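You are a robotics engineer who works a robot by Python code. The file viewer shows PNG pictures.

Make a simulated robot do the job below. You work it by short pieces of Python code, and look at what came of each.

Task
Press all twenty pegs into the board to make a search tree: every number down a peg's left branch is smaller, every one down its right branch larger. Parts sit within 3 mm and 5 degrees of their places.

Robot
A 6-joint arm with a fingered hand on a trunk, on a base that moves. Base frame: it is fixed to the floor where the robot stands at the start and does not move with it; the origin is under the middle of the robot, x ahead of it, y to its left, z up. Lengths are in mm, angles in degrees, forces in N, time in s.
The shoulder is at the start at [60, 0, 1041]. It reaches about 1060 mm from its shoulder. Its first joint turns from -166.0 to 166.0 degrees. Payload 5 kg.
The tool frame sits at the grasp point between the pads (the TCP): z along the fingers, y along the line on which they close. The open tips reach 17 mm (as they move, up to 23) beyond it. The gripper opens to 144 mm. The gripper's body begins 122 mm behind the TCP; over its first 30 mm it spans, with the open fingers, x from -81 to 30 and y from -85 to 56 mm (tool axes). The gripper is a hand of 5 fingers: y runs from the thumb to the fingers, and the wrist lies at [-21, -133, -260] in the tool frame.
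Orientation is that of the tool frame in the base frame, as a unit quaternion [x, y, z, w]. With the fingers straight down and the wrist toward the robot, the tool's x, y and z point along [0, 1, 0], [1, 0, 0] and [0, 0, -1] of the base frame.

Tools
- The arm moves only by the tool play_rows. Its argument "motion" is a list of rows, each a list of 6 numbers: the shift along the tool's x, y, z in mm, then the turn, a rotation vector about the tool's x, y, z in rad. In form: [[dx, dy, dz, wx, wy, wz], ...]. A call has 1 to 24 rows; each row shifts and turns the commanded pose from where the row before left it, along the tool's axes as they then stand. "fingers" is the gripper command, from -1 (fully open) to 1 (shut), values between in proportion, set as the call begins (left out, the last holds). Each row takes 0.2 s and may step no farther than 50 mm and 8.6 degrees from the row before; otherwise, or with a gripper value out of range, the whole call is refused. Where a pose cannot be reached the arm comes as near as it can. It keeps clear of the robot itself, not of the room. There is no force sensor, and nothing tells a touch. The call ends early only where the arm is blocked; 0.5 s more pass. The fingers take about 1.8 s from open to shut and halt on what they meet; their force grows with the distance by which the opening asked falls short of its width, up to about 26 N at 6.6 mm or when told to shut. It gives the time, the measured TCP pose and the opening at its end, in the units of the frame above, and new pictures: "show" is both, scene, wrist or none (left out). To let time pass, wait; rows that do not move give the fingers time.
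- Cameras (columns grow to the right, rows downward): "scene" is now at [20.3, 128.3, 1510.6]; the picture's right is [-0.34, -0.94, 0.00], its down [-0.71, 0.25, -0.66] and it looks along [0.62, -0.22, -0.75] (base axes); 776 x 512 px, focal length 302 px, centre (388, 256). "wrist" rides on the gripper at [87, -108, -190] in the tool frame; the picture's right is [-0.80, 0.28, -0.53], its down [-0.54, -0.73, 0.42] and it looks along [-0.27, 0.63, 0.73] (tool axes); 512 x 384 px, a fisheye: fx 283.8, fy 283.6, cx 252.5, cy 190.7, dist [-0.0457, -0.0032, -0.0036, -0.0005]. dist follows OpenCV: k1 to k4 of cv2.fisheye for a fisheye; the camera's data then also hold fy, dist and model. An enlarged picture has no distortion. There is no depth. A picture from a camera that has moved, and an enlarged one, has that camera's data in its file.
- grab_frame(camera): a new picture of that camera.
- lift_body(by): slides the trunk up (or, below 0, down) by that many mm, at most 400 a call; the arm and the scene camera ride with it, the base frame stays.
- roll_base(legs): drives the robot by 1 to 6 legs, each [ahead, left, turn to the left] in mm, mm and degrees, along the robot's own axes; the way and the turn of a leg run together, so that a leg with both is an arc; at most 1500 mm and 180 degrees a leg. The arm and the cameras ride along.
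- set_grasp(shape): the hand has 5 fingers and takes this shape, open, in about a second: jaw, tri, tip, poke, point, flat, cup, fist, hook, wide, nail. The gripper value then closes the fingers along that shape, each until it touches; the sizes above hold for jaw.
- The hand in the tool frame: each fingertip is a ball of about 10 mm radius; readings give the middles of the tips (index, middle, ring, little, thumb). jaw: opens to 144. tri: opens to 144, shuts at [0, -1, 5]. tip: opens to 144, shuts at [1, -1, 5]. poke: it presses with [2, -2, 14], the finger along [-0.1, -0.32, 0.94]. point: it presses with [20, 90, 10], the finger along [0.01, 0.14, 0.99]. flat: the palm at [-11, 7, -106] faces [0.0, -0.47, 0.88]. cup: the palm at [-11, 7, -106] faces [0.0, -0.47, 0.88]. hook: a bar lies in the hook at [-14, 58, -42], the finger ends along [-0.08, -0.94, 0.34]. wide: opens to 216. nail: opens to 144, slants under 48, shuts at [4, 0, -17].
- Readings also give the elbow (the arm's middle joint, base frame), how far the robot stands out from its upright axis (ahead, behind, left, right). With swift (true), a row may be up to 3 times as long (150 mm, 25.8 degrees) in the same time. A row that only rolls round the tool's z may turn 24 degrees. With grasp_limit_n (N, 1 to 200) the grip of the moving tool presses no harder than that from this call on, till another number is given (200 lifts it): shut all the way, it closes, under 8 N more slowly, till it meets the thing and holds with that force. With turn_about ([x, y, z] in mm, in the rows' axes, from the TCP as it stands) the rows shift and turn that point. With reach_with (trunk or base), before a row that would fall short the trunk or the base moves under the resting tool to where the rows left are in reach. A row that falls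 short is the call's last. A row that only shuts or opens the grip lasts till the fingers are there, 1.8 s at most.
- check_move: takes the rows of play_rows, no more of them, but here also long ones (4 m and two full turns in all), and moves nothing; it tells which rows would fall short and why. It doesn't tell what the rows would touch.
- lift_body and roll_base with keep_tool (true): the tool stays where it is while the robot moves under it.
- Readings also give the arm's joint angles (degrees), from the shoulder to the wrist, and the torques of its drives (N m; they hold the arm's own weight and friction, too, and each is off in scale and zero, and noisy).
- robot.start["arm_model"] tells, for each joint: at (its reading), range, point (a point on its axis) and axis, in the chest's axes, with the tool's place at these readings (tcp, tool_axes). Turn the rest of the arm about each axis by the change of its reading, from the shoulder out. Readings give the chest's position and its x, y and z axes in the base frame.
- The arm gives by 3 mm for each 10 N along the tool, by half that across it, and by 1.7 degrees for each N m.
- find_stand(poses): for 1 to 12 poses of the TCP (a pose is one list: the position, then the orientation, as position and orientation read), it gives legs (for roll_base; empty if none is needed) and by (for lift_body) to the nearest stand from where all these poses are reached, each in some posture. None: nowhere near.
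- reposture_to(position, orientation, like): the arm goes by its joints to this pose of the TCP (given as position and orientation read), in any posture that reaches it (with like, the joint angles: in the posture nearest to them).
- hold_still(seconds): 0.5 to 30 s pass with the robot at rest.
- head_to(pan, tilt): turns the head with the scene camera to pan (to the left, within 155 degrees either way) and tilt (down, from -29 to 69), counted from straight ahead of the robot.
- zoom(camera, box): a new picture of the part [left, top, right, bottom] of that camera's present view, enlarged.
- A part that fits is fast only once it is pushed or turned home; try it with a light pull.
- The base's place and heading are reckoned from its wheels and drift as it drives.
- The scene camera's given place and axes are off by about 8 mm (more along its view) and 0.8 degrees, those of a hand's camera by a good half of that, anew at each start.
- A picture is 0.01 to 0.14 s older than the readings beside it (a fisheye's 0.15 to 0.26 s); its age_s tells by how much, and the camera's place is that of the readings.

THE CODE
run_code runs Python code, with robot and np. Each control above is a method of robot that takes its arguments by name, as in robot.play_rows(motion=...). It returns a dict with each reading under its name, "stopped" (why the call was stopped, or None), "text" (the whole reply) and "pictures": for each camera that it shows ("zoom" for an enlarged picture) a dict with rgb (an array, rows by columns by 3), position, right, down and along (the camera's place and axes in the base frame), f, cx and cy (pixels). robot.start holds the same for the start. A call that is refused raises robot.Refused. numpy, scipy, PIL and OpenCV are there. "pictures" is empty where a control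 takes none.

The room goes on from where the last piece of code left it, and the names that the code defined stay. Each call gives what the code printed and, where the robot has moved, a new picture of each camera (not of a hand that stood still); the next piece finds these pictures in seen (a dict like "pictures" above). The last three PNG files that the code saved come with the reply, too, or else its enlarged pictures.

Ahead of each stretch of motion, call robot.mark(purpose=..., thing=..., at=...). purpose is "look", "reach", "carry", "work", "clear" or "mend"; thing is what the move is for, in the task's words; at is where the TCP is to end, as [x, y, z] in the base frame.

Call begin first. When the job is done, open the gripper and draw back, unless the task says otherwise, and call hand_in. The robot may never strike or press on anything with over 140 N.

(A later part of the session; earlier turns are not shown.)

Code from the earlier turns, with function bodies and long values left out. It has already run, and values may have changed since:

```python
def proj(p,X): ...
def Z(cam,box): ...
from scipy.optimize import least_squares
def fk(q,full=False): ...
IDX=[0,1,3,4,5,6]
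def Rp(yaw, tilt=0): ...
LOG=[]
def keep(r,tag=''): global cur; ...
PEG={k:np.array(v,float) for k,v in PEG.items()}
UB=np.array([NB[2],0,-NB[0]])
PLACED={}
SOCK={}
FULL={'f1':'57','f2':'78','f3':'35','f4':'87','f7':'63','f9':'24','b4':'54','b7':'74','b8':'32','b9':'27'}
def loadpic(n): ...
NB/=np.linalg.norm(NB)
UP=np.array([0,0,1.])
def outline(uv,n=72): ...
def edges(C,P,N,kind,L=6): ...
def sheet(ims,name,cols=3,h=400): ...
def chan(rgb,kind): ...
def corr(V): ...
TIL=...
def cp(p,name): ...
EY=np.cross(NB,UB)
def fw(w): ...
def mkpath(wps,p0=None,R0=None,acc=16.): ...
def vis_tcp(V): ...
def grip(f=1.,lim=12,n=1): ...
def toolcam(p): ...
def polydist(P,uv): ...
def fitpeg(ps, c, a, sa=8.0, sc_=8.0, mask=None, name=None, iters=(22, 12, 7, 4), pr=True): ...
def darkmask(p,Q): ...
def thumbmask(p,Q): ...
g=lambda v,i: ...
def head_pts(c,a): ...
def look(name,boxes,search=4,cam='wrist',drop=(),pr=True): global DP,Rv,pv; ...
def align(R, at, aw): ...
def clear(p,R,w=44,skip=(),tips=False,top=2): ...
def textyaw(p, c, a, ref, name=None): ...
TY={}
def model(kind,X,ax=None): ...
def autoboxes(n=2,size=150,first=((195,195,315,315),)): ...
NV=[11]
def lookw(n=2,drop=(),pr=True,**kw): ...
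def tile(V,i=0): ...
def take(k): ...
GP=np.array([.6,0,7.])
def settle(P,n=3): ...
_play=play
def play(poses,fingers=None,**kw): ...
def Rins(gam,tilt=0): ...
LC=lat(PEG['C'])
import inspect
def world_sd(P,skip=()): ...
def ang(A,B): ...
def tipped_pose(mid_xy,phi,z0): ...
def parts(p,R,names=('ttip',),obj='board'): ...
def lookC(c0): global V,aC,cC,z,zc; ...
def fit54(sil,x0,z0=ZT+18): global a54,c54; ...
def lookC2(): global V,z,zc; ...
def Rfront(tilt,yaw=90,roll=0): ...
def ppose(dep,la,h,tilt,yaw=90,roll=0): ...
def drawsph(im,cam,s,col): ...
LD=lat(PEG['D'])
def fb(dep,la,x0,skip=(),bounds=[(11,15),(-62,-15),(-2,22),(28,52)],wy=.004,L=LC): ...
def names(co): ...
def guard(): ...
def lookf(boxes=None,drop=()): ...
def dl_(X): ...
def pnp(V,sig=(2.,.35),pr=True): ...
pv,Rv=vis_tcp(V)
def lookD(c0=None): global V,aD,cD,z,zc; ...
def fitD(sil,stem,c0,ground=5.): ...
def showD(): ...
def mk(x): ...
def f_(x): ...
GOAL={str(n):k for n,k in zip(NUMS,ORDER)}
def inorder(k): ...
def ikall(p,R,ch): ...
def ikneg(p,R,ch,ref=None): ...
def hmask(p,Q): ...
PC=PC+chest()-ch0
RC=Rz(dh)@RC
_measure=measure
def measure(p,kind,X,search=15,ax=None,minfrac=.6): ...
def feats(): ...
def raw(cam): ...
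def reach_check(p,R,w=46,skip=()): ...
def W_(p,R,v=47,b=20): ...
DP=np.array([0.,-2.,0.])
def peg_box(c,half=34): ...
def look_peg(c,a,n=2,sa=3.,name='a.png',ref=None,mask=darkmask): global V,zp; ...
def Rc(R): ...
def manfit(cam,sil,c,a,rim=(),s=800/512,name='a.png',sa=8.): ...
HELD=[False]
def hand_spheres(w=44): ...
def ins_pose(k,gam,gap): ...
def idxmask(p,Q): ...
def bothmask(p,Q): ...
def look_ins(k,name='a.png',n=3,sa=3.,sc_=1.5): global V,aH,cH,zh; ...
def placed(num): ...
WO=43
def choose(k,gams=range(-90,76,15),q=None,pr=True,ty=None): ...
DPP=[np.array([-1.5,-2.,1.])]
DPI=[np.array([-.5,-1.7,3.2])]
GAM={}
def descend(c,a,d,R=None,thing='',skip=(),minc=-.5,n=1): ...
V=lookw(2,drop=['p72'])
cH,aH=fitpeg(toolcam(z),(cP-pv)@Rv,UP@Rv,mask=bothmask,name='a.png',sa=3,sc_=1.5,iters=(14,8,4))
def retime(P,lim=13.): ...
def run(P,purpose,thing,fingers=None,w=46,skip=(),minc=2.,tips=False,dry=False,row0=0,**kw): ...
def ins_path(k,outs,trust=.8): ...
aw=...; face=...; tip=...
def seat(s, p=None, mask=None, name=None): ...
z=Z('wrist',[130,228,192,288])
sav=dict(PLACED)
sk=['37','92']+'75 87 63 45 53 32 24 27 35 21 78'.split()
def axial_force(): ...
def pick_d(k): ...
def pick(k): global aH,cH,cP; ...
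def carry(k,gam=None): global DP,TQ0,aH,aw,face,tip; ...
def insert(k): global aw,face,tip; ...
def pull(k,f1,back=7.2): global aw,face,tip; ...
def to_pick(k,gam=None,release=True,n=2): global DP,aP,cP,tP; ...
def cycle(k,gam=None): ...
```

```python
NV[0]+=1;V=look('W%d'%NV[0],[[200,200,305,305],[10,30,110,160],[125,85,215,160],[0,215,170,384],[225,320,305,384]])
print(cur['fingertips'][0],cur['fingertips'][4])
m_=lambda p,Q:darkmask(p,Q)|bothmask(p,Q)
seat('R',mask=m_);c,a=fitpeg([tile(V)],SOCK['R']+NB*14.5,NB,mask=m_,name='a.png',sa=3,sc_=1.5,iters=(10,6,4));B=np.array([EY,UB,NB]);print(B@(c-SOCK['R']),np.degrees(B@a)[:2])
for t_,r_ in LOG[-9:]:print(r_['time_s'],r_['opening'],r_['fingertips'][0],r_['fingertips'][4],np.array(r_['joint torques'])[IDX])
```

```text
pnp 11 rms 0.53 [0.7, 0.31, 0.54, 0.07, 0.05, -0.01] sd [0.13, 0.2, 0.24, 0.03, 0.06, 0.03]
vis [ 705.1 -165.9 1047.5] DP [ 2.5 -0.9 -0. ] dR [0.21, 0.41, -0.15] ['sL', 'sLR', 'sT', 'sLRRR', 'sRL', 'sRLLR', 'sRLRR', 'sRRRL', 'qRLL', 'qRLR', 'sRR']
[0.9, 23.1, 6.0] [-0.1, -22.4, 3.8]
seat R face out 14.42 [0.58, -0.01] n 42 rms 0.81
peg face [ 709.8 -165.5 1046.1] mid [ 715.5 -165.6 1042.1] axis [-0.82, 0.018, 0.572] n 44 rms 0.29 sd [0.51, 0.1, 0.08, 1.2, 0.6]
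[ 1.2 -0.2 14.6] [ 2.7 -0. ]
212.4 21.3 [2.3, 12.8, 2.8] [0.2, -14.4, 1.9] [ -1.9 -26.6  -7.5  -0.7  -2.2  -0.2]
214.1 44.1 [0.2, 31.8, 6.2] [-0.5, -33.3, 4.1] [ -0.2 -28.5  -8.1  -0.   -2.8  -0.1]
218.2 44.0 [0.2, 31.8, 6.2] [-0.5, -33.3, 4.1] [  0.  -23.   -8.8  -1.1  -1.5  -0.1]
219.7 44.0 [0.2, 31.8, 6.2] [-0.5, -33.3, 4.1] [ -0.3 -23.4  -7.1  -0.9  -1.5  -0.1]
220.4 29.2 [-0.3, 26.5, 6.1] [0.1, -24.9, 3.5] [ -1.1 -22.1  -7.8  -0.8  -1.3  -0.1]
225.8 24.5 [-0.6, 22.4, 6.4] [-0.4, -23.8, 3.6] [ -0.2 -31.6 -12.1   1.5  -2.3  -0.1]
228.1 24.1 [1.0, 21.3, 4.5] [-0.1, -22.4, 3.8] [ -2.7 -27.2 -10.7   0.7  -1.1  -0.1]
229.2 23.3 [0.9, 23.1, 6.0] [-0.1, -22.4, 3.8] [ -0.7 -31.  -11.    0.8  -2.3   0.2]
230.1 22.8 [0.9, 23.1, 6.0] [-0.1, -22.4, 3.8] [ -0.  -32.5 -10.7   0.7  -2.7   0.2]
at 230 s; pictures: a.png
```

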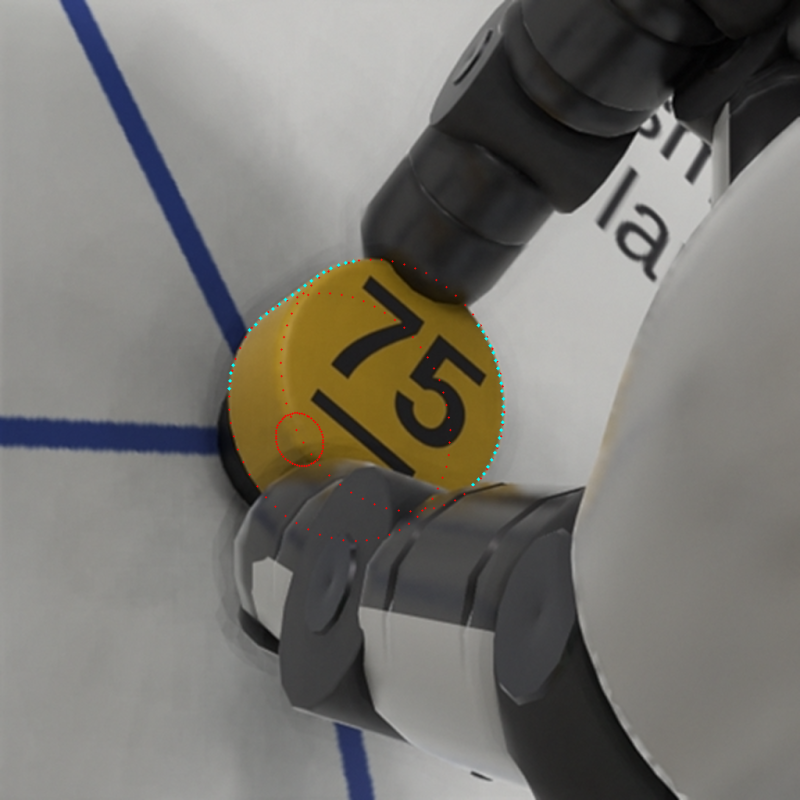

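```python
s='R';p0=PC-EY*1.2
run(settle([(p0-NB*d,RC) for d in(4,8,11,13)]),'work','peg 75',w=32,skip=[s],minc=-3)
BXR=[[200,200,305,305],[10,30,110,160],[125,85,215,160],[0,215,170,384],[225,320,305,384]]
NV[0]+=1;V=look('W%d'%NV[0],BXR);seat('R',mask=m_);print('force',axial_force(),cur['opening'])
c,a=fitpeg([tile(V)],SOCK['R']+NB*14.,NB,mask=bothmask,name='a.png',sa=3,sc_=1.5,iters=(10,6,4));print(B@(c-SOCK['R']),np.degrees(B@a)[:2])
placed('75');choose('53');choose('45')
```

```text
7 rows; ik err 0.0 max dq [0. 1. 1. 0. 0. 0.] min|J6| 75 end [ 25.  43. 102. -20. -75.  31.] 
   clear [(0.8, 'board', 'tip', 3), (50.0, 'sRR', 'tIP', 3), (66.6, 'sRL', 'tip', 2)]
t 231.6 pos [ 707.3 -166.3 1046.7] err [-6.  -0.5  6.6] ang 0.23 open 24.2 q [ 25.  41. 103. -21. -74.  32.] chest z 1164.5
pnp 10 rms 0.60 [1.12, -0.65, 0.06, 0.12, 0.03, -0.03] sd [0.15, 0.21, 0.3, 0.03, 0.08, 0.04]
vis [ 707.7 -167.  1046.7] DP [-5.6 -1.1  6.6] dR [0.19, 0.29, -0.07] ['sL', 'sLR', 'sT', 'sRL', 'sRLLR', 'sRLRR', 'sRRRL', 'qRLL', 'qRLR', 'sRR']
seat R face out 13.91 [0.18, 0.02] n 39 rms 0.43
force 15.404112330498272 24.2
peg face [ 710.5 -166.4 1045.9] mid [ 716.2 -166.3 1041.9] axis [-0.819, -0.025, 0.574] n 63 rms 0.43 sd [0.41, 0.07, 0.04, 0.81, 0.49]
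[ 0.2  0.  13.9] [0.2 0. ]
53 347 0 (9.1, 'rack', 'thumb') (92.8, 'sLR', 'tIP') [-128.0, -77.0, 51.0] [9.0, -63.0, 22.0]
53 361 -15 (14.9, 'rack', 'thumb') (88.7, 'sLR', 'tIP') [-123.0, -69.0, 53.0] [24.0, -63.0, 25.0]
53 377 -30 (9.5, 'rack', 'idx') (89.3, 'sR', 'little') [-116.0, -61.0, 54.0] [40.0, -61.0, 26.0]
45 323 60 (17.5, 'table', 'idx') (19.6, 'sRLL', 'tIP') [-123.0, -73.0, 56.0] [-35.0, -73.0, -6.0]
45 326 -75 (9.5, '24', 'iDIP') (9.4, 'sRLL', 'iDIP') [65.0, -28.0, -18.0] [81.0, -68.0, 54.0]
45 326 45 (14.5, 'rack', 'idx') (19.5, 'sLRRR', 'tip') [-118.0, -65.0, 58.0] [-20.0, -81.0, 1.0]
at 232 s; pictures: scene, wrist, a.png
```

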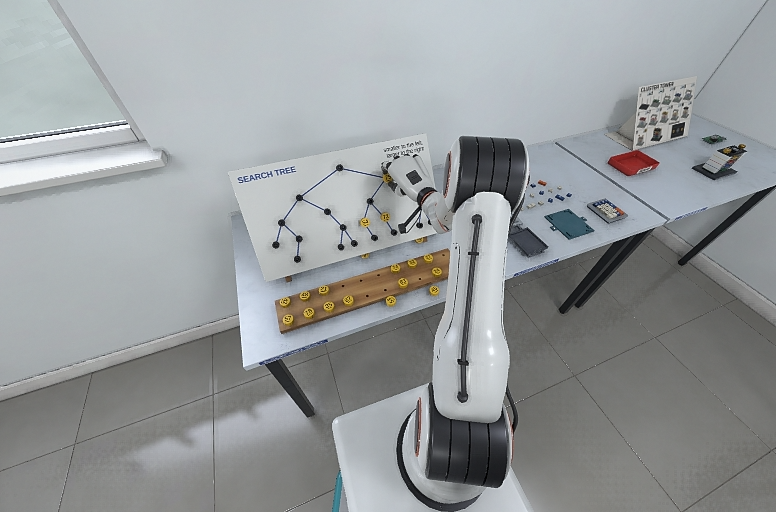

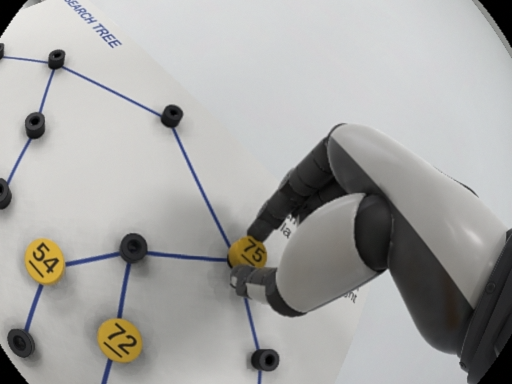

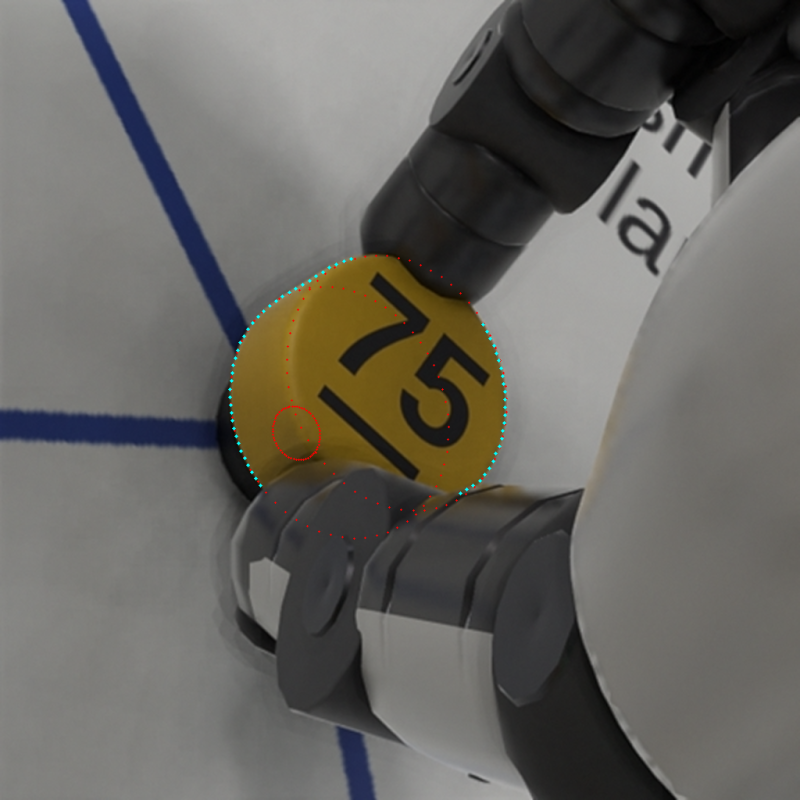

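```python
def unload(k,d=6.5):
    run([(PC+NB*d*.6,RC),(PC+NB*d,RC)],'clear','peg '+k,w=32,skip=[GOAL[k]],minc=-5)
_ab=autoboxes
def autoboxes(n=2,size=150,first=((195,195,315,315),)):return _ab(n,size,first)
unload('75',7.5)
to_pick('53',-15);pick('53');carry('53')
```

```text
2 rows; ik err 0.0 max dq [0. 0. 1. 0. 0. 0.] min|J6| 74 end [ 26.  41. 104. -21. -75.  32.] 
   clear [(15.8, 'board', 'tip', 0), (56.4, 'sRR', 'tip', 0), (68.2, 'sRL', 'tip', 0)]
t 232.2 pos [ 706.9 -165.5 1047.9] err [-0.3  0.6  3.5] ang 0.39 open 23.7 q [ 26.  41. 103. -21. -74.  32.] chest z 1165.0
19 rows; ik err 0.0 max dq [ 3.  3.  3. 11.  2.  3.] min|J6| 71 end [  22.   37.  108. -123.  -71.   55.] 
   clear [(11.8, '53', 'tip', 15), (27.3, '63', 'tip', 15), (27.9, 'board', 'tip', 0), (32.4, 'rack', 'idx', 15)]
t 237.7 pos [381.6 -56.5 850.3] err [0. 2. 3.] ang 0.48 open 42.0 q [  21.   37.  108. -123.  -72.   56.] chest z 1165.2
pnp 4 rms 0.10 [-1.02, -1.59, 0.16, -0.1, -0.06, -0.16] sd [0.55, 1.16, 0.99, 0.25, 0.16, 0.1]
vis [380.8 -58.9 851.4] DP [-0.7 -0.3  4.1] dR [-0.21, 0.39, 0.23] ['p53', 'p63', 'p74', 'sRLLR']
peg face [380.3 -60.3 826.8] mid [380.4 -60.3 819.8] axis [-0.002, 0.002, 1.0] n 66 rms 0.27 sd [0.1, 0.21, 0.36, 0.47, 0.71]
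text vs tool y [ 8.6 14.6 15.4]
peg moved [-0.3 -0.4  0.7] gam -15
5 rows; ik err 0.0 max dq [1. 1. 0. 0. 1. 2.] min|J6| 69 end [  22.   40.  108. -123.  -69.   52.] 
   clear [(14.9, 'rack', 'thumb', 3), (17.6, 'table', 'idx', 3), (20.5, '63', 'tIP', 3)]
t 238.8 pos [381.  -59.5 827. ] err [-0.9 -0.   4. ] ang 0.60 open 42.0 q [  22.   40.  108. -123.  -70.   52.] chest z 1165.2
t 240.3 open 26.3 tips [0.5, 20.9, 4.6] [-0.4, -24.3, 3.9] err [-0.7 -0.   4.5] None
peg face [ 0.4 -1.1 -0.4] mid [ 0.5 -1.   6.6] axis [-0.012, -0.016, -1.0] n 62 rms 0.18 sd [0.13, 0.18, 0.32, 0.54, 0.71]
21 rows; ik err 0.0 max dq [ 4.  3.  3. 12.  1.  4.] min|J6| 63 end [  2.  30. 113.  24. -63.  25.] 
   clear [(8.0, 'sT', 'peg', 17), (22.0, 'board', 'peg', 17), (38.2, 'rack', 'peg', 0), (39.4, '63', 'tip', 0)]
t 245.4 pos [ 726.6  -12.2 1111.1] err [1.8 2.5 2.4] ang 0.67 open 26.3 q [  1.  30. 112.  23. -62.  25.] chest z 1165.5
pnp 1 rms 0.03 [0.38, 0.35, -0.15, 0.04, -0.01, 0.09] sd [1.65, 1.79, 1.52, 0.28, 0.31, 0.25]
vis [ 726.   -12.  1110.6] DP [1.2 2.7 1.9] dR [-0.05, 0.44, 0.46] ['qR']
peg face [ 0.1 -0.5  0.1] mid [ 0.1 -0.4  7.1] axis [-0.011, -0.01, -1.0] n 61 rms 0.17 sd [0.14, 0.19, 0.33, 0.54, 0.75]
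stem tip (left,up,out) [4.37, 0.56, 7.88] face [4.0, 0.45, 33.93] lean [-0.8, -0.2] torq [  0.  -29.  -13.5  -0.2  -2.9  -0. ]
at 245 s; pictures: scene, wrist, c.png, b.png, a.png
```

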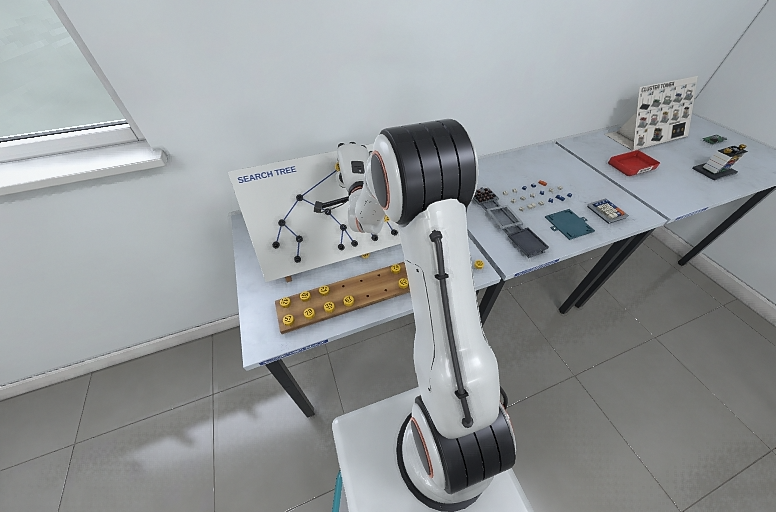

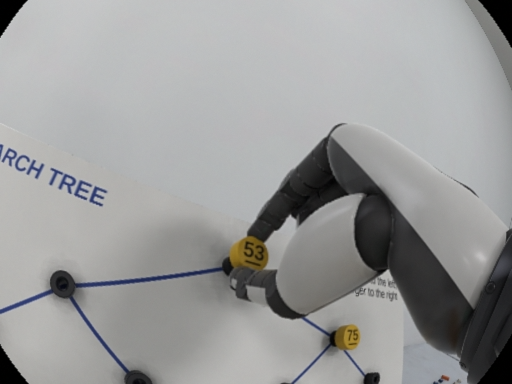

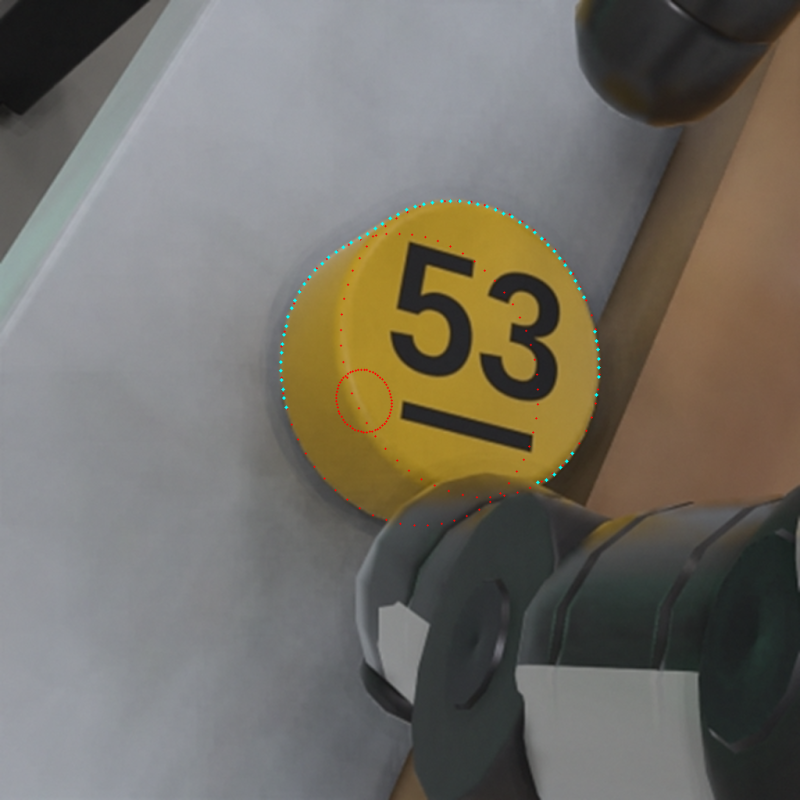

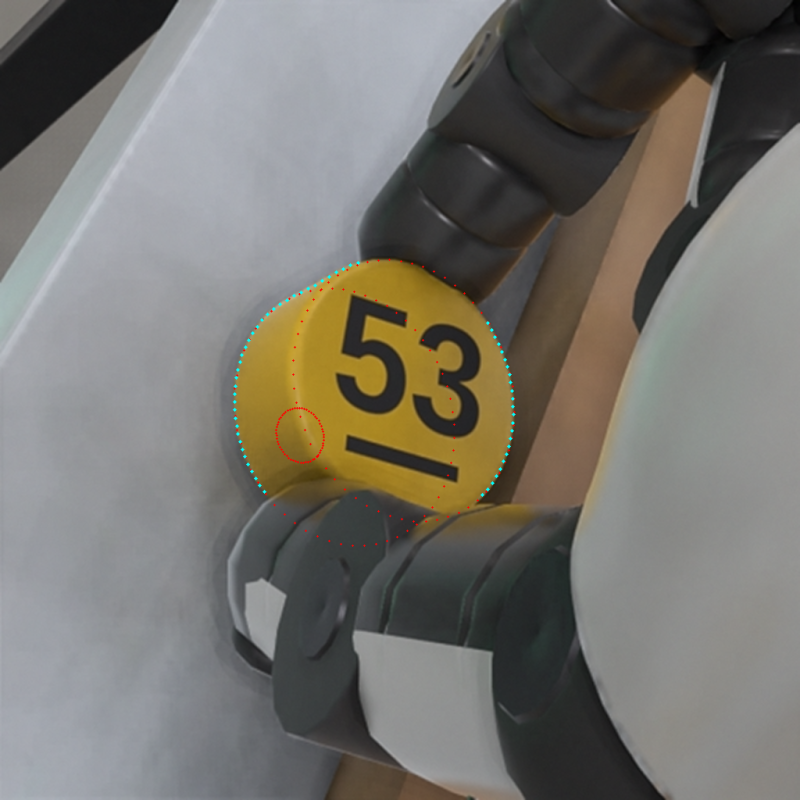

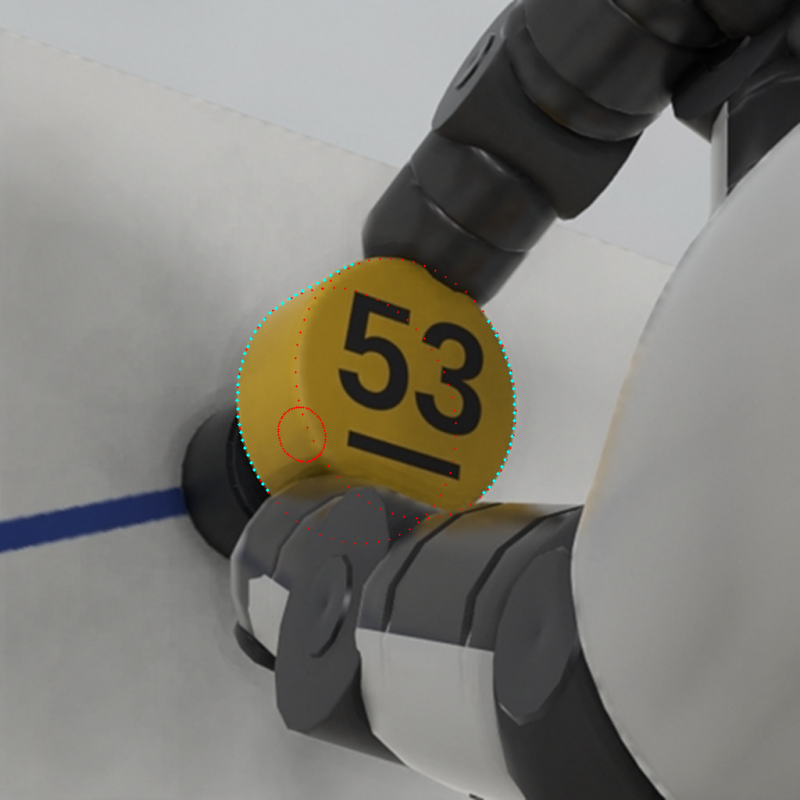

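```python
sheet(V['ims'],'a.png',3,400)
print(TIL[V['name']],autoboxes(3,first=((200,200,305,305),)))
for i in range(len(TIL[V['name']])):
    p=g(V['name'],i)
    for k in('L','LR','RL','RR'):
        m=_measure(p,'s',SOCK[k],6,minfrac=.3)
        if m:print(i,k,round(m['good'],2),round(m['dr'],2),m['shift'].round(1))
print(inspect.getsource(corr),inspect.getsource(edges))
```

```text
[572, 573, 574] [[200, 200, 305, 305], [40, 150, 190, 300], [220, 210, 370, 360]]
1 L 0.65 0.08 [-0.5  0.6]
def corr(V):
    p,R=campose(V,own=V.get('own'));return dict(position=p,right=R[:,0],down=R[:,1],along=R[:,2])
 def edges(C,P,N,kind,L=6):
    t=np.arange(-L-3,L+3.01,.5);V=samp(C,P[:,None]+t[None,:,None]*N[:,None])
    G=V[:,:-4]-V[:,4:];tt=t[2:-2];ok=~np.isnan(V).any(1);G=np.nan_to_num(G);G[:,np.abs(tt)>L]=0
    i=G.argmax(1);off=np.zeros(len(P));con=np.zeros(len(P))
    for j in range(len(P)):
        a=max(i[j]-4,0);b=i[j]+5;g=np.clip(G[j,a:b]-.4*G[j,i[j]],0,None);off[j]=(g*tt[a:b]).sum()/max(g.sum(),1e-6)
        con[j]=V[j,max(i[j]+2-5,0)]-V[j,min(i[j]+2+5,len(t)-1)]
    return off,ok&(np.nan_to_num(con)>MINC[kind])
at 245 s; pictures: a.png
```

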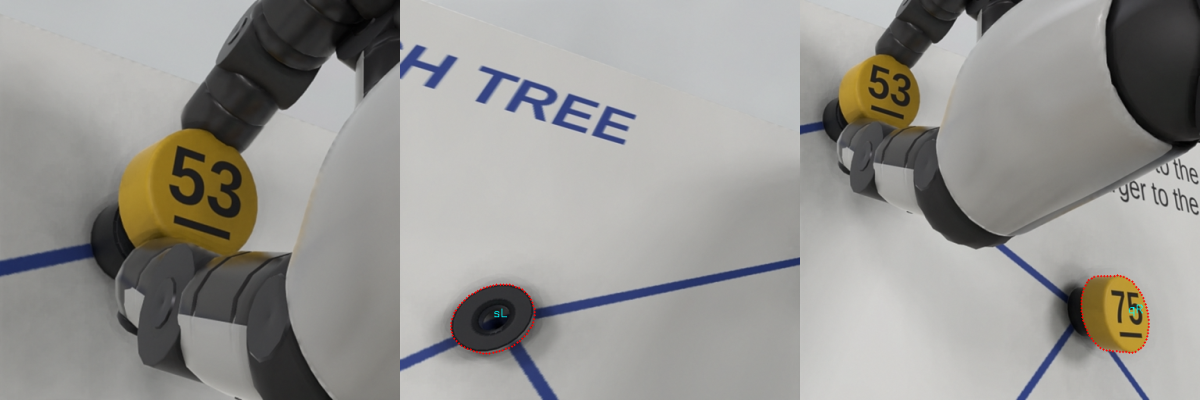

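```python
exec(inspect.getsource(look).replace("V['meas'][k]['good']<.68","V['meas'][k]['good']<(.6 if k[0]=='s' else .68)"))
def own_socket(V,s,zh):
    p=tile(V);C=chan(p['rgb'],'s');P,N=outline(proj(p,model('s',SOCK[s])),140);hu=proj(zh,head_pts(cH,aH));d=np.zeros(2)
    for L in(14,7,4):
        off,ok=edges(C,P+d,N,'s',L);Q=P+d+off[:,None]*N;ok&=(polydist(Q,hu)>7)&~thumbmask(p,Q+6*N)&~thumbmask(p,Q)
        if ok.sum()<16:return False
        r=least_squares(lambda x:np.r_[N[ok]@x-off[ok],(d+x)/8],np.zeros(2),loss='cauchy',f_scale=.6);d+=r.x
    w=np.linalg.eigvalsh(N[ok].T@N[ok]);uv=proj(p,SOCK[s])[0]+d;print('own socket n',ok.sum(),'shift mm',(d*250/p['f']).round(2),'eig',w.round(1))
    if w[0]<2:return False
    V['meas']['s'+s]=dict(n=np.array([(uv[0]-p['cx'])/p['f'],(uv[1]-p['cy'])/p['f']]),uv=uv,dr=0,good=1,sc=p['f']/250);return True
def look_ins(k,name='a.png',n=3,sa=3.,sc_=1.5,own=True):
    global cH,aH,V,zh,pv,Rv,DP
    V=lookw(n,first=((200,200,305,305),),drop=['s'+k],pr=False);zh=toolcam(loadpic(TIL[V['name']][0]))
    cH,aH=fitpeg(zh,cH,aH,mask=bothmask,name=name,sa=sa,sc_=sc_,iters=(14,8,4))
    if own and own_socket(V,k,zh):pnp(V,pr=False);pv,Rv=vis_tcp(V);DP=pv-PC
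    B=np.array([EY,UB,NB]);tip=B@(pv+Rv@(cH-26.05*aH)-SOCK[k]);face=B@(pv+Rv@cH-SOCK[k]);aw=B@(Rv@aH)
    print(len(V['meas']),'marks; stem tip (left,up,out)',tip.round(2).tolist(),'face',face.round(2).tolist(),'lean',np.degrees(aw[:2]).round(1).tolist(),'DP',DP,'torq',np.array(cur['joint torques'])[IDX].round(1))
    return tip,face,aw
tip,face,aw=look_ins('T')
```

```text
peg face [ 0.  -0.4  0.1] mid [ 0.1 -0.4  7.1] axis [-0.01, -0.011, -1.0] n 61 rms 0.16 sd [0.14, 0.19, 0.33, 0.54, 0.75]
own socket n 36 shift mm [ 0.3 -0.1] eig [ 8.2 27.8]
3 marks; stem tip (left,up,out) [4.18, 0.88, 7.37] face [3.88, 0.77, 33.42] lean [-0.6, -0.2] DP [1.7 2.6 1.9] torq [  0.  -29.  -13.5  -0.2  -2.9  -0. ]
at 245 s; pictures: a.png
```

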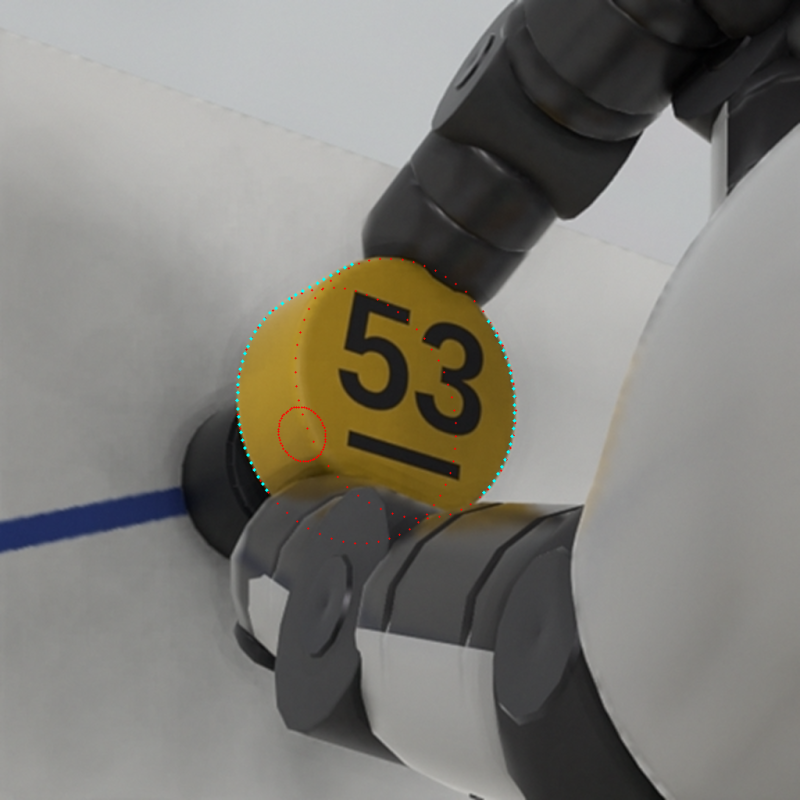

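```python
s='T';k='53';HELD[0]=False
run(settle(ins_path(s,[5,2.5])),'work','peg 53',w=32,skip=[s]);tip,face,aw=look_ins(s);TQ0=np.array(cur['joint torques'])
if np.hypot(*tip[:2])<2.6:
    run(settle(ins_path(s,[1.5,0,-3,-6.5])),'work','peg 53',w=32,skip=[s]);tip,face,aw=look_ins(s);print('F %.1f'%axial_force())
    if tip[2]<-3:
        for d in(2.5,2.,2.):
            run(settle([(PC-NB*d-.7*(EY*face[0]+UB*face[1]),RC)]),'work','peg 53',w=32,skip=[s]);tip,face,aw=look_ins(s);print('F %.1f'%axial_force())
```

```text
5 rows; ik err 0.0 max dq [0. 1. 0. 1. 0. 1.] min|J6| 62 end [  1.  31. 112.  24. -62.  24.] 
   clear [(23.7, 'board', 'tip', 1), (98.8, 'sLR', 'tIP', 1), (99.0, 'rack', 'tip', 0), (99.0, 'table', 'tip', 0)]
t 246.5 pos [ 729.5  -15.3 1107.2] err [1.  3.2 1.9] ang 0.65 open 26.3 q [  1.  30. 112.  23. -61.  24.] chest z 1165.5
peg face [ 0.1 -0.5  0. ] mid [ 0.2 -0.4  7. ] axis [-0.009, -0.013, -1.0] n 61 rms 0.18 sd [0.14, 0.19, 0.33, 0.55, 0.75]
own socket n 41 shift mm [ 0.3 -0.1] eig [12.8 28.2]
3 marks; stem tip (left,up,out) [-0.53, -0.36, 2.98] face [-0.52, -0.24, 29.03] lean [0.0, 0.3] DP [1.3 2.1 1.9] torq [ -0.3 -30.6 -13.4  -0.1  -3.   -0.1]
7 rows; ik err 0.0 max dq [0. 1. 1. 0. 1. 0.] min|J6| 61 end [  1.  32. 110.  24. -62.  24.] 
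   clear [(14.7, 'board', 'tip', 3), (95.4, 'sLR', 'tIP', 3), (99.0, 'rack', 'tip', 0)]
t 248.0 pos [ 738.1  -14.6 1103. ] err [1.6 3.1 2.9] ang 0.34 open 26.5 q [  1.  32. 110.  23. -61.  24.] chest z 1165.5
peg face [ 0.  -0.5 -0.3] mid [ 0.2 -0.4  6.7] axis [-0.021, -0.01, -1.0] n 62 rms 0.16 sd [0.14, 0.19, 0.34, 0.53, 0.72]
own socket n 29 shift mm [ 0.3 -0.2] eig [ 6.4 22.6]
3 marks; stem tip (left,up,out) [0.13, -0.05, -6.28] face [-0.33, 0.07, 19.77] lean [-1.0, 0.3] DP [1.4 1.8 1.9] torq [ -0.2 -29.2 -13.1  -0.2  -2.7  -0.1]
F 3.3
4 rows; ik err 0.0 max dq [0. 1. 1. 0. 1. 0.] min|J6| 61 end [  1.  32. 110.  24. -62.  24.] 
   clear [(12.1, 'board', 'tip', 0), (94.4, 'sLR', 'tIP', 0), (99.0, 'rack', 'tip', 0)]
t 248.9 pos [ 739.1  -15.4 1102.3] err [0.6 2.  3.7] ang 0.34 open 26.5 q [  1.  32. 110.  23. -61.  24.] chest z 1164.7
peg face [ 0.1 -0.5 -0.6] mid [ 0.2 -0.5  6.4] axis [-0.019, -0.008, -1.0] n 62 rms 0.17 sd [0.14, 0.19, 0.34, 0.53, 0.73]
own socket n 30 shift mm [ 0.3 -0.3] eig [ 6.4 23.6]
3 marks; stem tip (left,up,out) [0.15, -0.07, -7.4] face [-0.24, 0.07, 18.65] lean [-0.9, 0.3] DP [0.5 1.6 2.6] torq [ -0.2 -28.6 -13.5  -0.2  -2.4  -0.2]
F 5.5
4 rows; ik err 0.0 max dq [0. 1. 0. 0. 1. 0.] min|J6| 61 end [  1.  33. 110.  24. -62.  24.] 
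   clear [(11.2, 'board', 'tip', 0), (94.1, 'sLR', 'tIP', 0), (99.0, 'rack', 'tip', 0)]
t 249.8 pos [ 740.5  -15.6 1099.5] err [0.4 1.6 2.1] ang 0.34 open 26.5 q [  1.  32. 110.  23. -61.  24.] chest z 1164.7
peg face [ 0.1 -0.5 -0.6] mid [ 0.3 -0.4  6.4] axis [-0.027, -0.009, -1.0] n 62 rms 0.14 sd [0.14, 0.19, 0.34, 0.53, 0.71]
own socket n 26 shift mm [0.4 0.1] eig [ 5.3 20.7]
2 marks; stem tip (left,up,out) [0.58, -0.43, -8.78] face [-0.1, -0.37, 17.26] lean [-1.5, 0.1] DP [-0.2  1.5  2.5] torq [  0.1 -27.7 -13.1  -0.1  -2.4  -0.2]
F 5.7
4 rows; ik err 0.0 max dq [0. 1. 0. 0. 1. 0.] min|J6| 61 end [  1.  33. 109.  24. -62.  24.] 
   clear [(9.8, 'board', 'tip', 0), (93.5, 'sLR', 'tIP', 0), (98.7, 'sR', 'little', 0)]
t 250.7 pos [ 742.5  -15.1 1098.9] err [0.6 1.9 2.4] ang 0.37 open 26.5 q [  1.  32. 109.  23. -61.  24.] chest z 1164.7
peg face [ 0.1 -0.5 -0.6] mid [ 0.3 -0.5  6.4] axis [-0.028, -0.009, -1.0] n 62 rms 0.16 sd [0.14, 0.19, 0.34, 0.53, 0.71]
own socket n 23 shift mm [ 0.3 -0.3] eig [ 3.9 19.1]
3 marks; stem tip (left,up,out) [0.25, -0.11, -11.03] face [-0.38, -0.03, 15.01] lean [-1.4, 0.2] DP [0.1 1.2 2.5] torq [  0.5 -28.2 -13.9  -0.   -2.4  -0.2]
F 5.5
at 251 s; pictures: scene, wrist, a.png
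```

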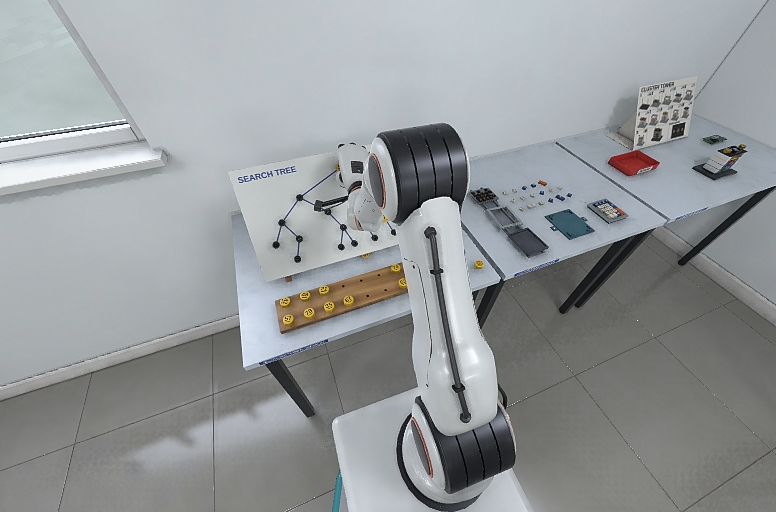

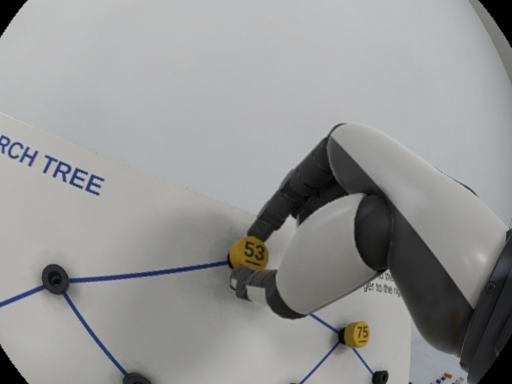

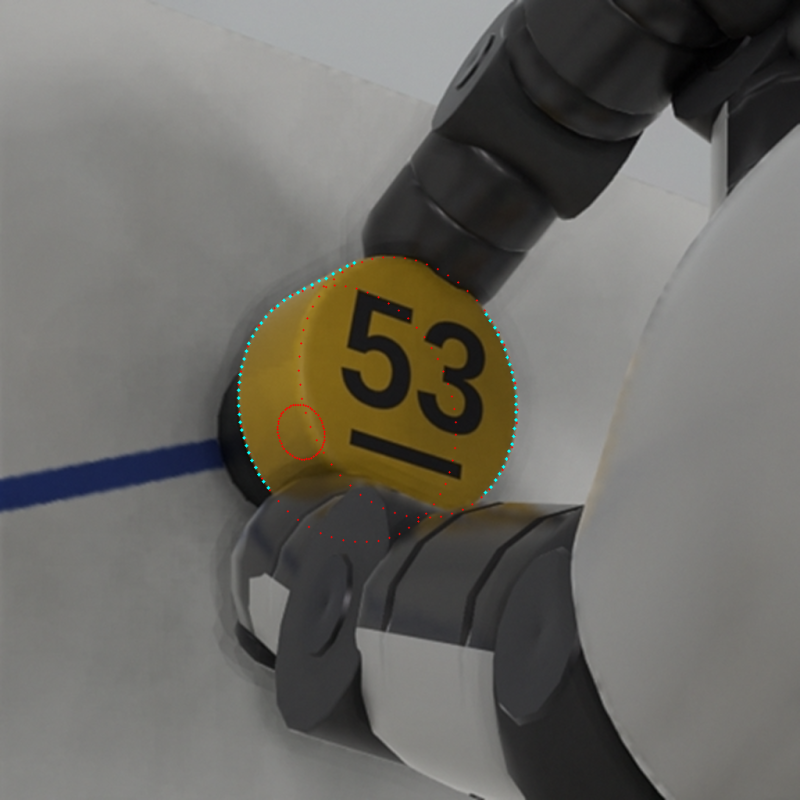

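```python
def check_seat(k):
    global tip,face,aw
    s=GOAL[k];tip,face,aw=look_ins(s,own=False);f1=seat(s,mask=bothmask);F=axial_force();print('press force %.1f'%F)
    if f1>14.7 and F<9 or f1>15.3 or np.hypot(*face[:2])>1.5:raise RuntimeError('not home')
    try:print('text',np.round(textyaw(tile(V),SOCK[s]+NB*14.1,NB,UB)[0][1],1))
    except Exception as e:print(e)
    placed(k)
def insert(k):
    global tip,face,aw,TQ0
    s=GOAL[k];HELD[0]=False
    for it in range(3):
        e=np.hypot(*tip[:2]);o=tip[2]
        if e>8 or o<1. or np.abs(np.degrees(aw[:2])).max()>8 or len(V['meas'])<3:raise RuntimeError('odd hover')
        if e<2.8:break
        run(settle(ins_path(s,[min(o,5),3])),'work','peg '+k,w=32,skip=[s]);tip,face,aw=look_ins(s);TQ0=np.array(cur['joint torques'])
    first=[min(o,4.5),2.2,0] if e>1.5 else [min(o,3.5),0.3]
    run(settle(ins_path(s,first+[-3,-6.5,-10,-13.5,-16.3,-18])),'work','peg '+k,w=32,skip=[s],minc=-1)
    check_seat(k)
def release(k):
    robot.mark(purpose='clear',thing='peg '+k,at=(PC+NB*6).round(1).tolist())
    _play([(PC+NB*1.,RC),(PC+NB*3.5,RC),(PC+NB*7,RC)],fw(WO))
    if cur['opening']<38:raise RuntimeError('not open')
def to_pick(k,gam=None,release_=True,n=2):
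    global DP,cP,aP,tP
    gam=choose(k,pr=False) if gam is None else gam;GAM[k]=gam;cur_s=[s for s in PLACED][-1]
    if release_:release(PLACED[cur_s])
    R=Rp(TY[k]+gam,0);ph=PEG[k]+[0,0,24-pick_d(k)]-R@GP;DP=DPP[0].copy()
    W=[(PC+NB*32,RC,30,20),W_(ph+[0,0,40],R,47,30),W_(ph,R,25,0)]
    run(settle(retime(mkpath(W))),'reach','peg '+k,w=WO,skip=[cur_s],minc=5)
    cP,aP,tP=look_peg(PEG[k],UP,n=n,sa=1.,name=None);DPP[0]=.5*(DP+DPP[0])
    print('peg moved',(cP-PEG[k]).round(1),'gam',gam)
def pick(k):
    global cH,aH,cP
    if np.linalg.norm((cP-PEG[k])[:2])>4 or abs(cP[2]-PEG[k][2])>2:raise RuntimeError('peg not as expected')
    u=Rv@np.array([-.36,.47,.81]);c=cP+u*.6*(PEG[k][2]-cP[2])/u[2]
    Rg=align(Rv,np.array([0,0,-1.]),UP)
    descend(c,UP,pick_d(k),Rg,'peg '+k,[k])
    r=grip(1.,12,2)
    if not 22<r['opening']<34:raise RuntimeError('grip')
    z=Z('wrist',[200,200,305,305]);cH,aH=fitpeg(toolcam(z),GP-[0,0,pick_d(k)],np.array([0,0,-1.]),mask=bothmask,name='b.png',sa=2,sc_=1.5,iters=(14,8,4))
    if np.linalg.norm(cH-GP+[0,0,pick_d(k)])>4.5 or -aH[2]<.99 or cH[2]>5.6:raise RuntimeError('held pose')
run(settle([(PC-NB*d+EY*.3,RC) for d in(2.5,4.5)]),'work','peg 53',w=32,skip=['T']);check_seat('53')
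cycle('87')
```

```text
5 rows; ik err 0.0 max dq [0. 1. 1. 0. 1. 0.] min|J6| 61 end [  1.  33. 109.  24. -62.  24.] 
   clear [(5.0, 'board', 'tip', 1), (92.2, 'sLR', 'tIP', 1), (96.1, 'sR', 'little', 1)]
t 251.8 pos [ 742.9  -14.7 1098.4] err [-2.6  1.9  4.5] ang 0.33 open 26.9 q [  1.  33. 109.  23. -61.  24.] chest z 1164.0
peg face [ 0.3 -0.9 -1.1] mid [ 0.4 -0.8  5.9] axis [-0.013, -0.013, -1.0] n 62 rms 0.19 sd [0.14, 0.19, 0.34, 0.54, 0.74]
2 marks; stem tip (left,up,out) [0.14, -0.09, -11.89] face [-0.13, -0.02, 14.16] lean [-0.6, 0.2] DP [-2.3  0.8  4.5] torq [  0.3 -27.  -13.6   0.1  -2.   -0.2]
seat T face out 14.09 [-0.08, -0.01] n 62 rms 0.23
press force 9.1
text -1.7
t 252.9 pos [ 741.2  -15.4 1097.5] err [ 1.4  1.4 -0.4] ang 0.52 open 43.1 q [  1.  32. 110.  23. -61.  24.] chest z 1164.9
15 rows; ik err 0.0 max dq [2. 4. 5. 6. 7. 4.] min|J6| 11 end [ -4.  20. 137.  -8. -17.  12.] 
   clear [(14.7, '87', 'tip', 11), (29.6, 'board', 'tip', 0), (33.3, 'rack', 'idx', 11), (45.3, '35', 'tip', 11)]
t 256.0 pos [422.1  68.8 860.1] err [-2.   0.   3.2] ang 0.46 open 44.3 q [ -4.  20. 137. -10. -16.  13.] chest z 1164.0
pnp 13 rms 0.16 [0.06, 0.38, 0.34, 0.0, 0.07, -0.12] sd [0.48, 0.21, 0.32, 0.04, 0.11, 0.02]
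vis [421.4  68.1 860.3] DP [-2.7 -0.7  3.4] dR [0.04, 0.44, -0.01] ['p87', 'p57', 'p78', 'p35', 'p48', 'hf6', 'hf8', 'hb10', 'hf10', 'p63', 'p24', 'p74', 'p32', 'p27']
peg face [423.4  68.7 832.4] mid [423.4  68.7 825.4] axis [0.008, -0.004, 1.0] n 101 rms 0.42 sd [0.13, 0.07, 0.25, 0.6, 0.41]
text vs tool y [ 8.6 15.2 15.5]
peg moved [-0.1  0.1  0.2] gam -15
5 rows; ik err 0.0 max dq [0. 1. 0. 4. 2. 3.] min|J6| 16 end [ -4.  24. 137.  -4. -22.  10.] 
   clear [(9.7, 'rack', 'idx', 3), (27.7, 'table', 'idx', 3), (34.8, '21', 'iDIP', 3), (42.5, '35', 'tip', 0)]
t 257.8 pos [425.2  69.2 835. ] err [-1.1  0.5  1.4] ang 0.38 open 43.4 q [ -4.  24. 136.  -5. -21.  11.] chest z 1164.0
t 259.7 open 24.0 tips [0.5, 21.1, 5.9] [0.6, -25.8, 3.9] err [-1.1  0.3  1.6] None
peg face [ 2.5 -0.9  3.7] mid [ 2.6 -1.1 10.7] axis [-0.012, 0.024, -1.0] n 70 rms 0.31 sd [0.12, 0.18, 0.32, 0.5, 0.67]
15 rows; ik err 0.0 max dq [6. 5. 5. 4. 9. 4.] min|J6| 15 end [ 36.  50. 110.  -5. -87.  48.] 
   clear [(8.0, 'sRRR', 'peg', 11), (22.0, 'board', 'peg', 11), (32.8, 'sRRRL', 'tip', 11), (40.3, 'rack', 'peg', 0)]
t 264.1 pos [ 623.1 -287.2  956.1] err [ 2.9 -1.7  3.2] ang 0.48 open 23.6 q [ 36.  49. 109.  -6. -86.  48.] chest z 1164.6
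peg face [ 2.6 -0.5  4.3] mid [ 2.6 -0.6 11.3] axis [-0.001, 0.019, -1.0] n 70 rms 0.25 sd [0.12, 0.17, 0.31, 0.5, 0.72]
own socket n 48 shift mm [ 0.  -0.1] eig [18.1 29.9]
8 marks; stem tip (left,up,out) [-4.19, -0.05, 6.88] face [-4.49, 0.58, 32.92] lean [-0.7, 1.4] DP [ 2.1 -4.   1.7] torq [ -0.4 -32.1  -9.5   0.8  -2.4  -0.1]
5 rows; ik err 0.0 max dq [1. 1. 0. 3. 2. 0.] min|J6| 86 end [ 35.  51. 109.  -3. -88.  48.] 
   clear [(27.8, 'board', 'tip', 1), (29.5, 'sRRRL', 'tip', 1), (33.0, 'sRRRR', 'tip', 1)]
t 265.2 pos [ 624.4 -281.2  951.9] err [ 1.5 -0.3  1.7] ang 0.83 open 23.6 q [ 35.  50. 110.  -4. -87.  48.] chest z 1164.6
peg face [ 2.5 -0.5  4.3] mid [ 2.6 -0.6 11.3] axis [-0.001, 0.017, -1.0] n 70 rms 0.27 sd [0.12, 0.17, 0.31, 0.5, 0.72]
own socket n 28 shift mm [ 0.  -0.1] eig [ 4.4 23.6]
8 marks; stem tip (left,up,out) [2.54, 0.01, 3.45] face [2.48, 0.42, 29.5] lean [-0.1, 0.9] DP [ 1.8 -1.5  2.3] torq [ -0.2 -31.5  -9.8   0.7  -2.4  -0.1]
12 rows; ik err 0.0 max dq [0. 1. 1. 1. 1. 0.] min|J6| 87 end [ 34.  53. 106.  -3. -87.  47.] 
   clear [(6.8, 'board', 'tip', 8), (20.8, 'sRRRL', 'tip', 8), (25.2, 'sRRRR', 'tip', 8)]
t 267.7 pos [ 638.  -282.7  943.2] err [-2.4  0.2  5.6] ang 0.33 open 23.8 q [ 34.  53. 106.  -3. -87.  47.] chest z 1163.5
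peg face [ 2.5 -0.6  3.2] mid [ 2.6 -0.7 10.2] axis [-0.01, 0.013, -1.0] n 68 rms 0.18 sd [0.12, 0.17, 0.31, 0.5, 0.71]
6 marks; stem tip (left,up,out) [0.28, -0.09, -11.84] face [0.1, -0.11, 14.21] lean [-0.4, -0.0] DP [-2.4 -1.5  5.1] torq [ -2.7 -29.9 -10.    0.2  -1.6  -0.2]
seat RRR face out 14.01 [0.05, -0.02] n 68 rms 0.21
press force 10.1
text 1.1
DONE 87 5
at 268 s; pictures: scene, wrist, b.png, a.png
```

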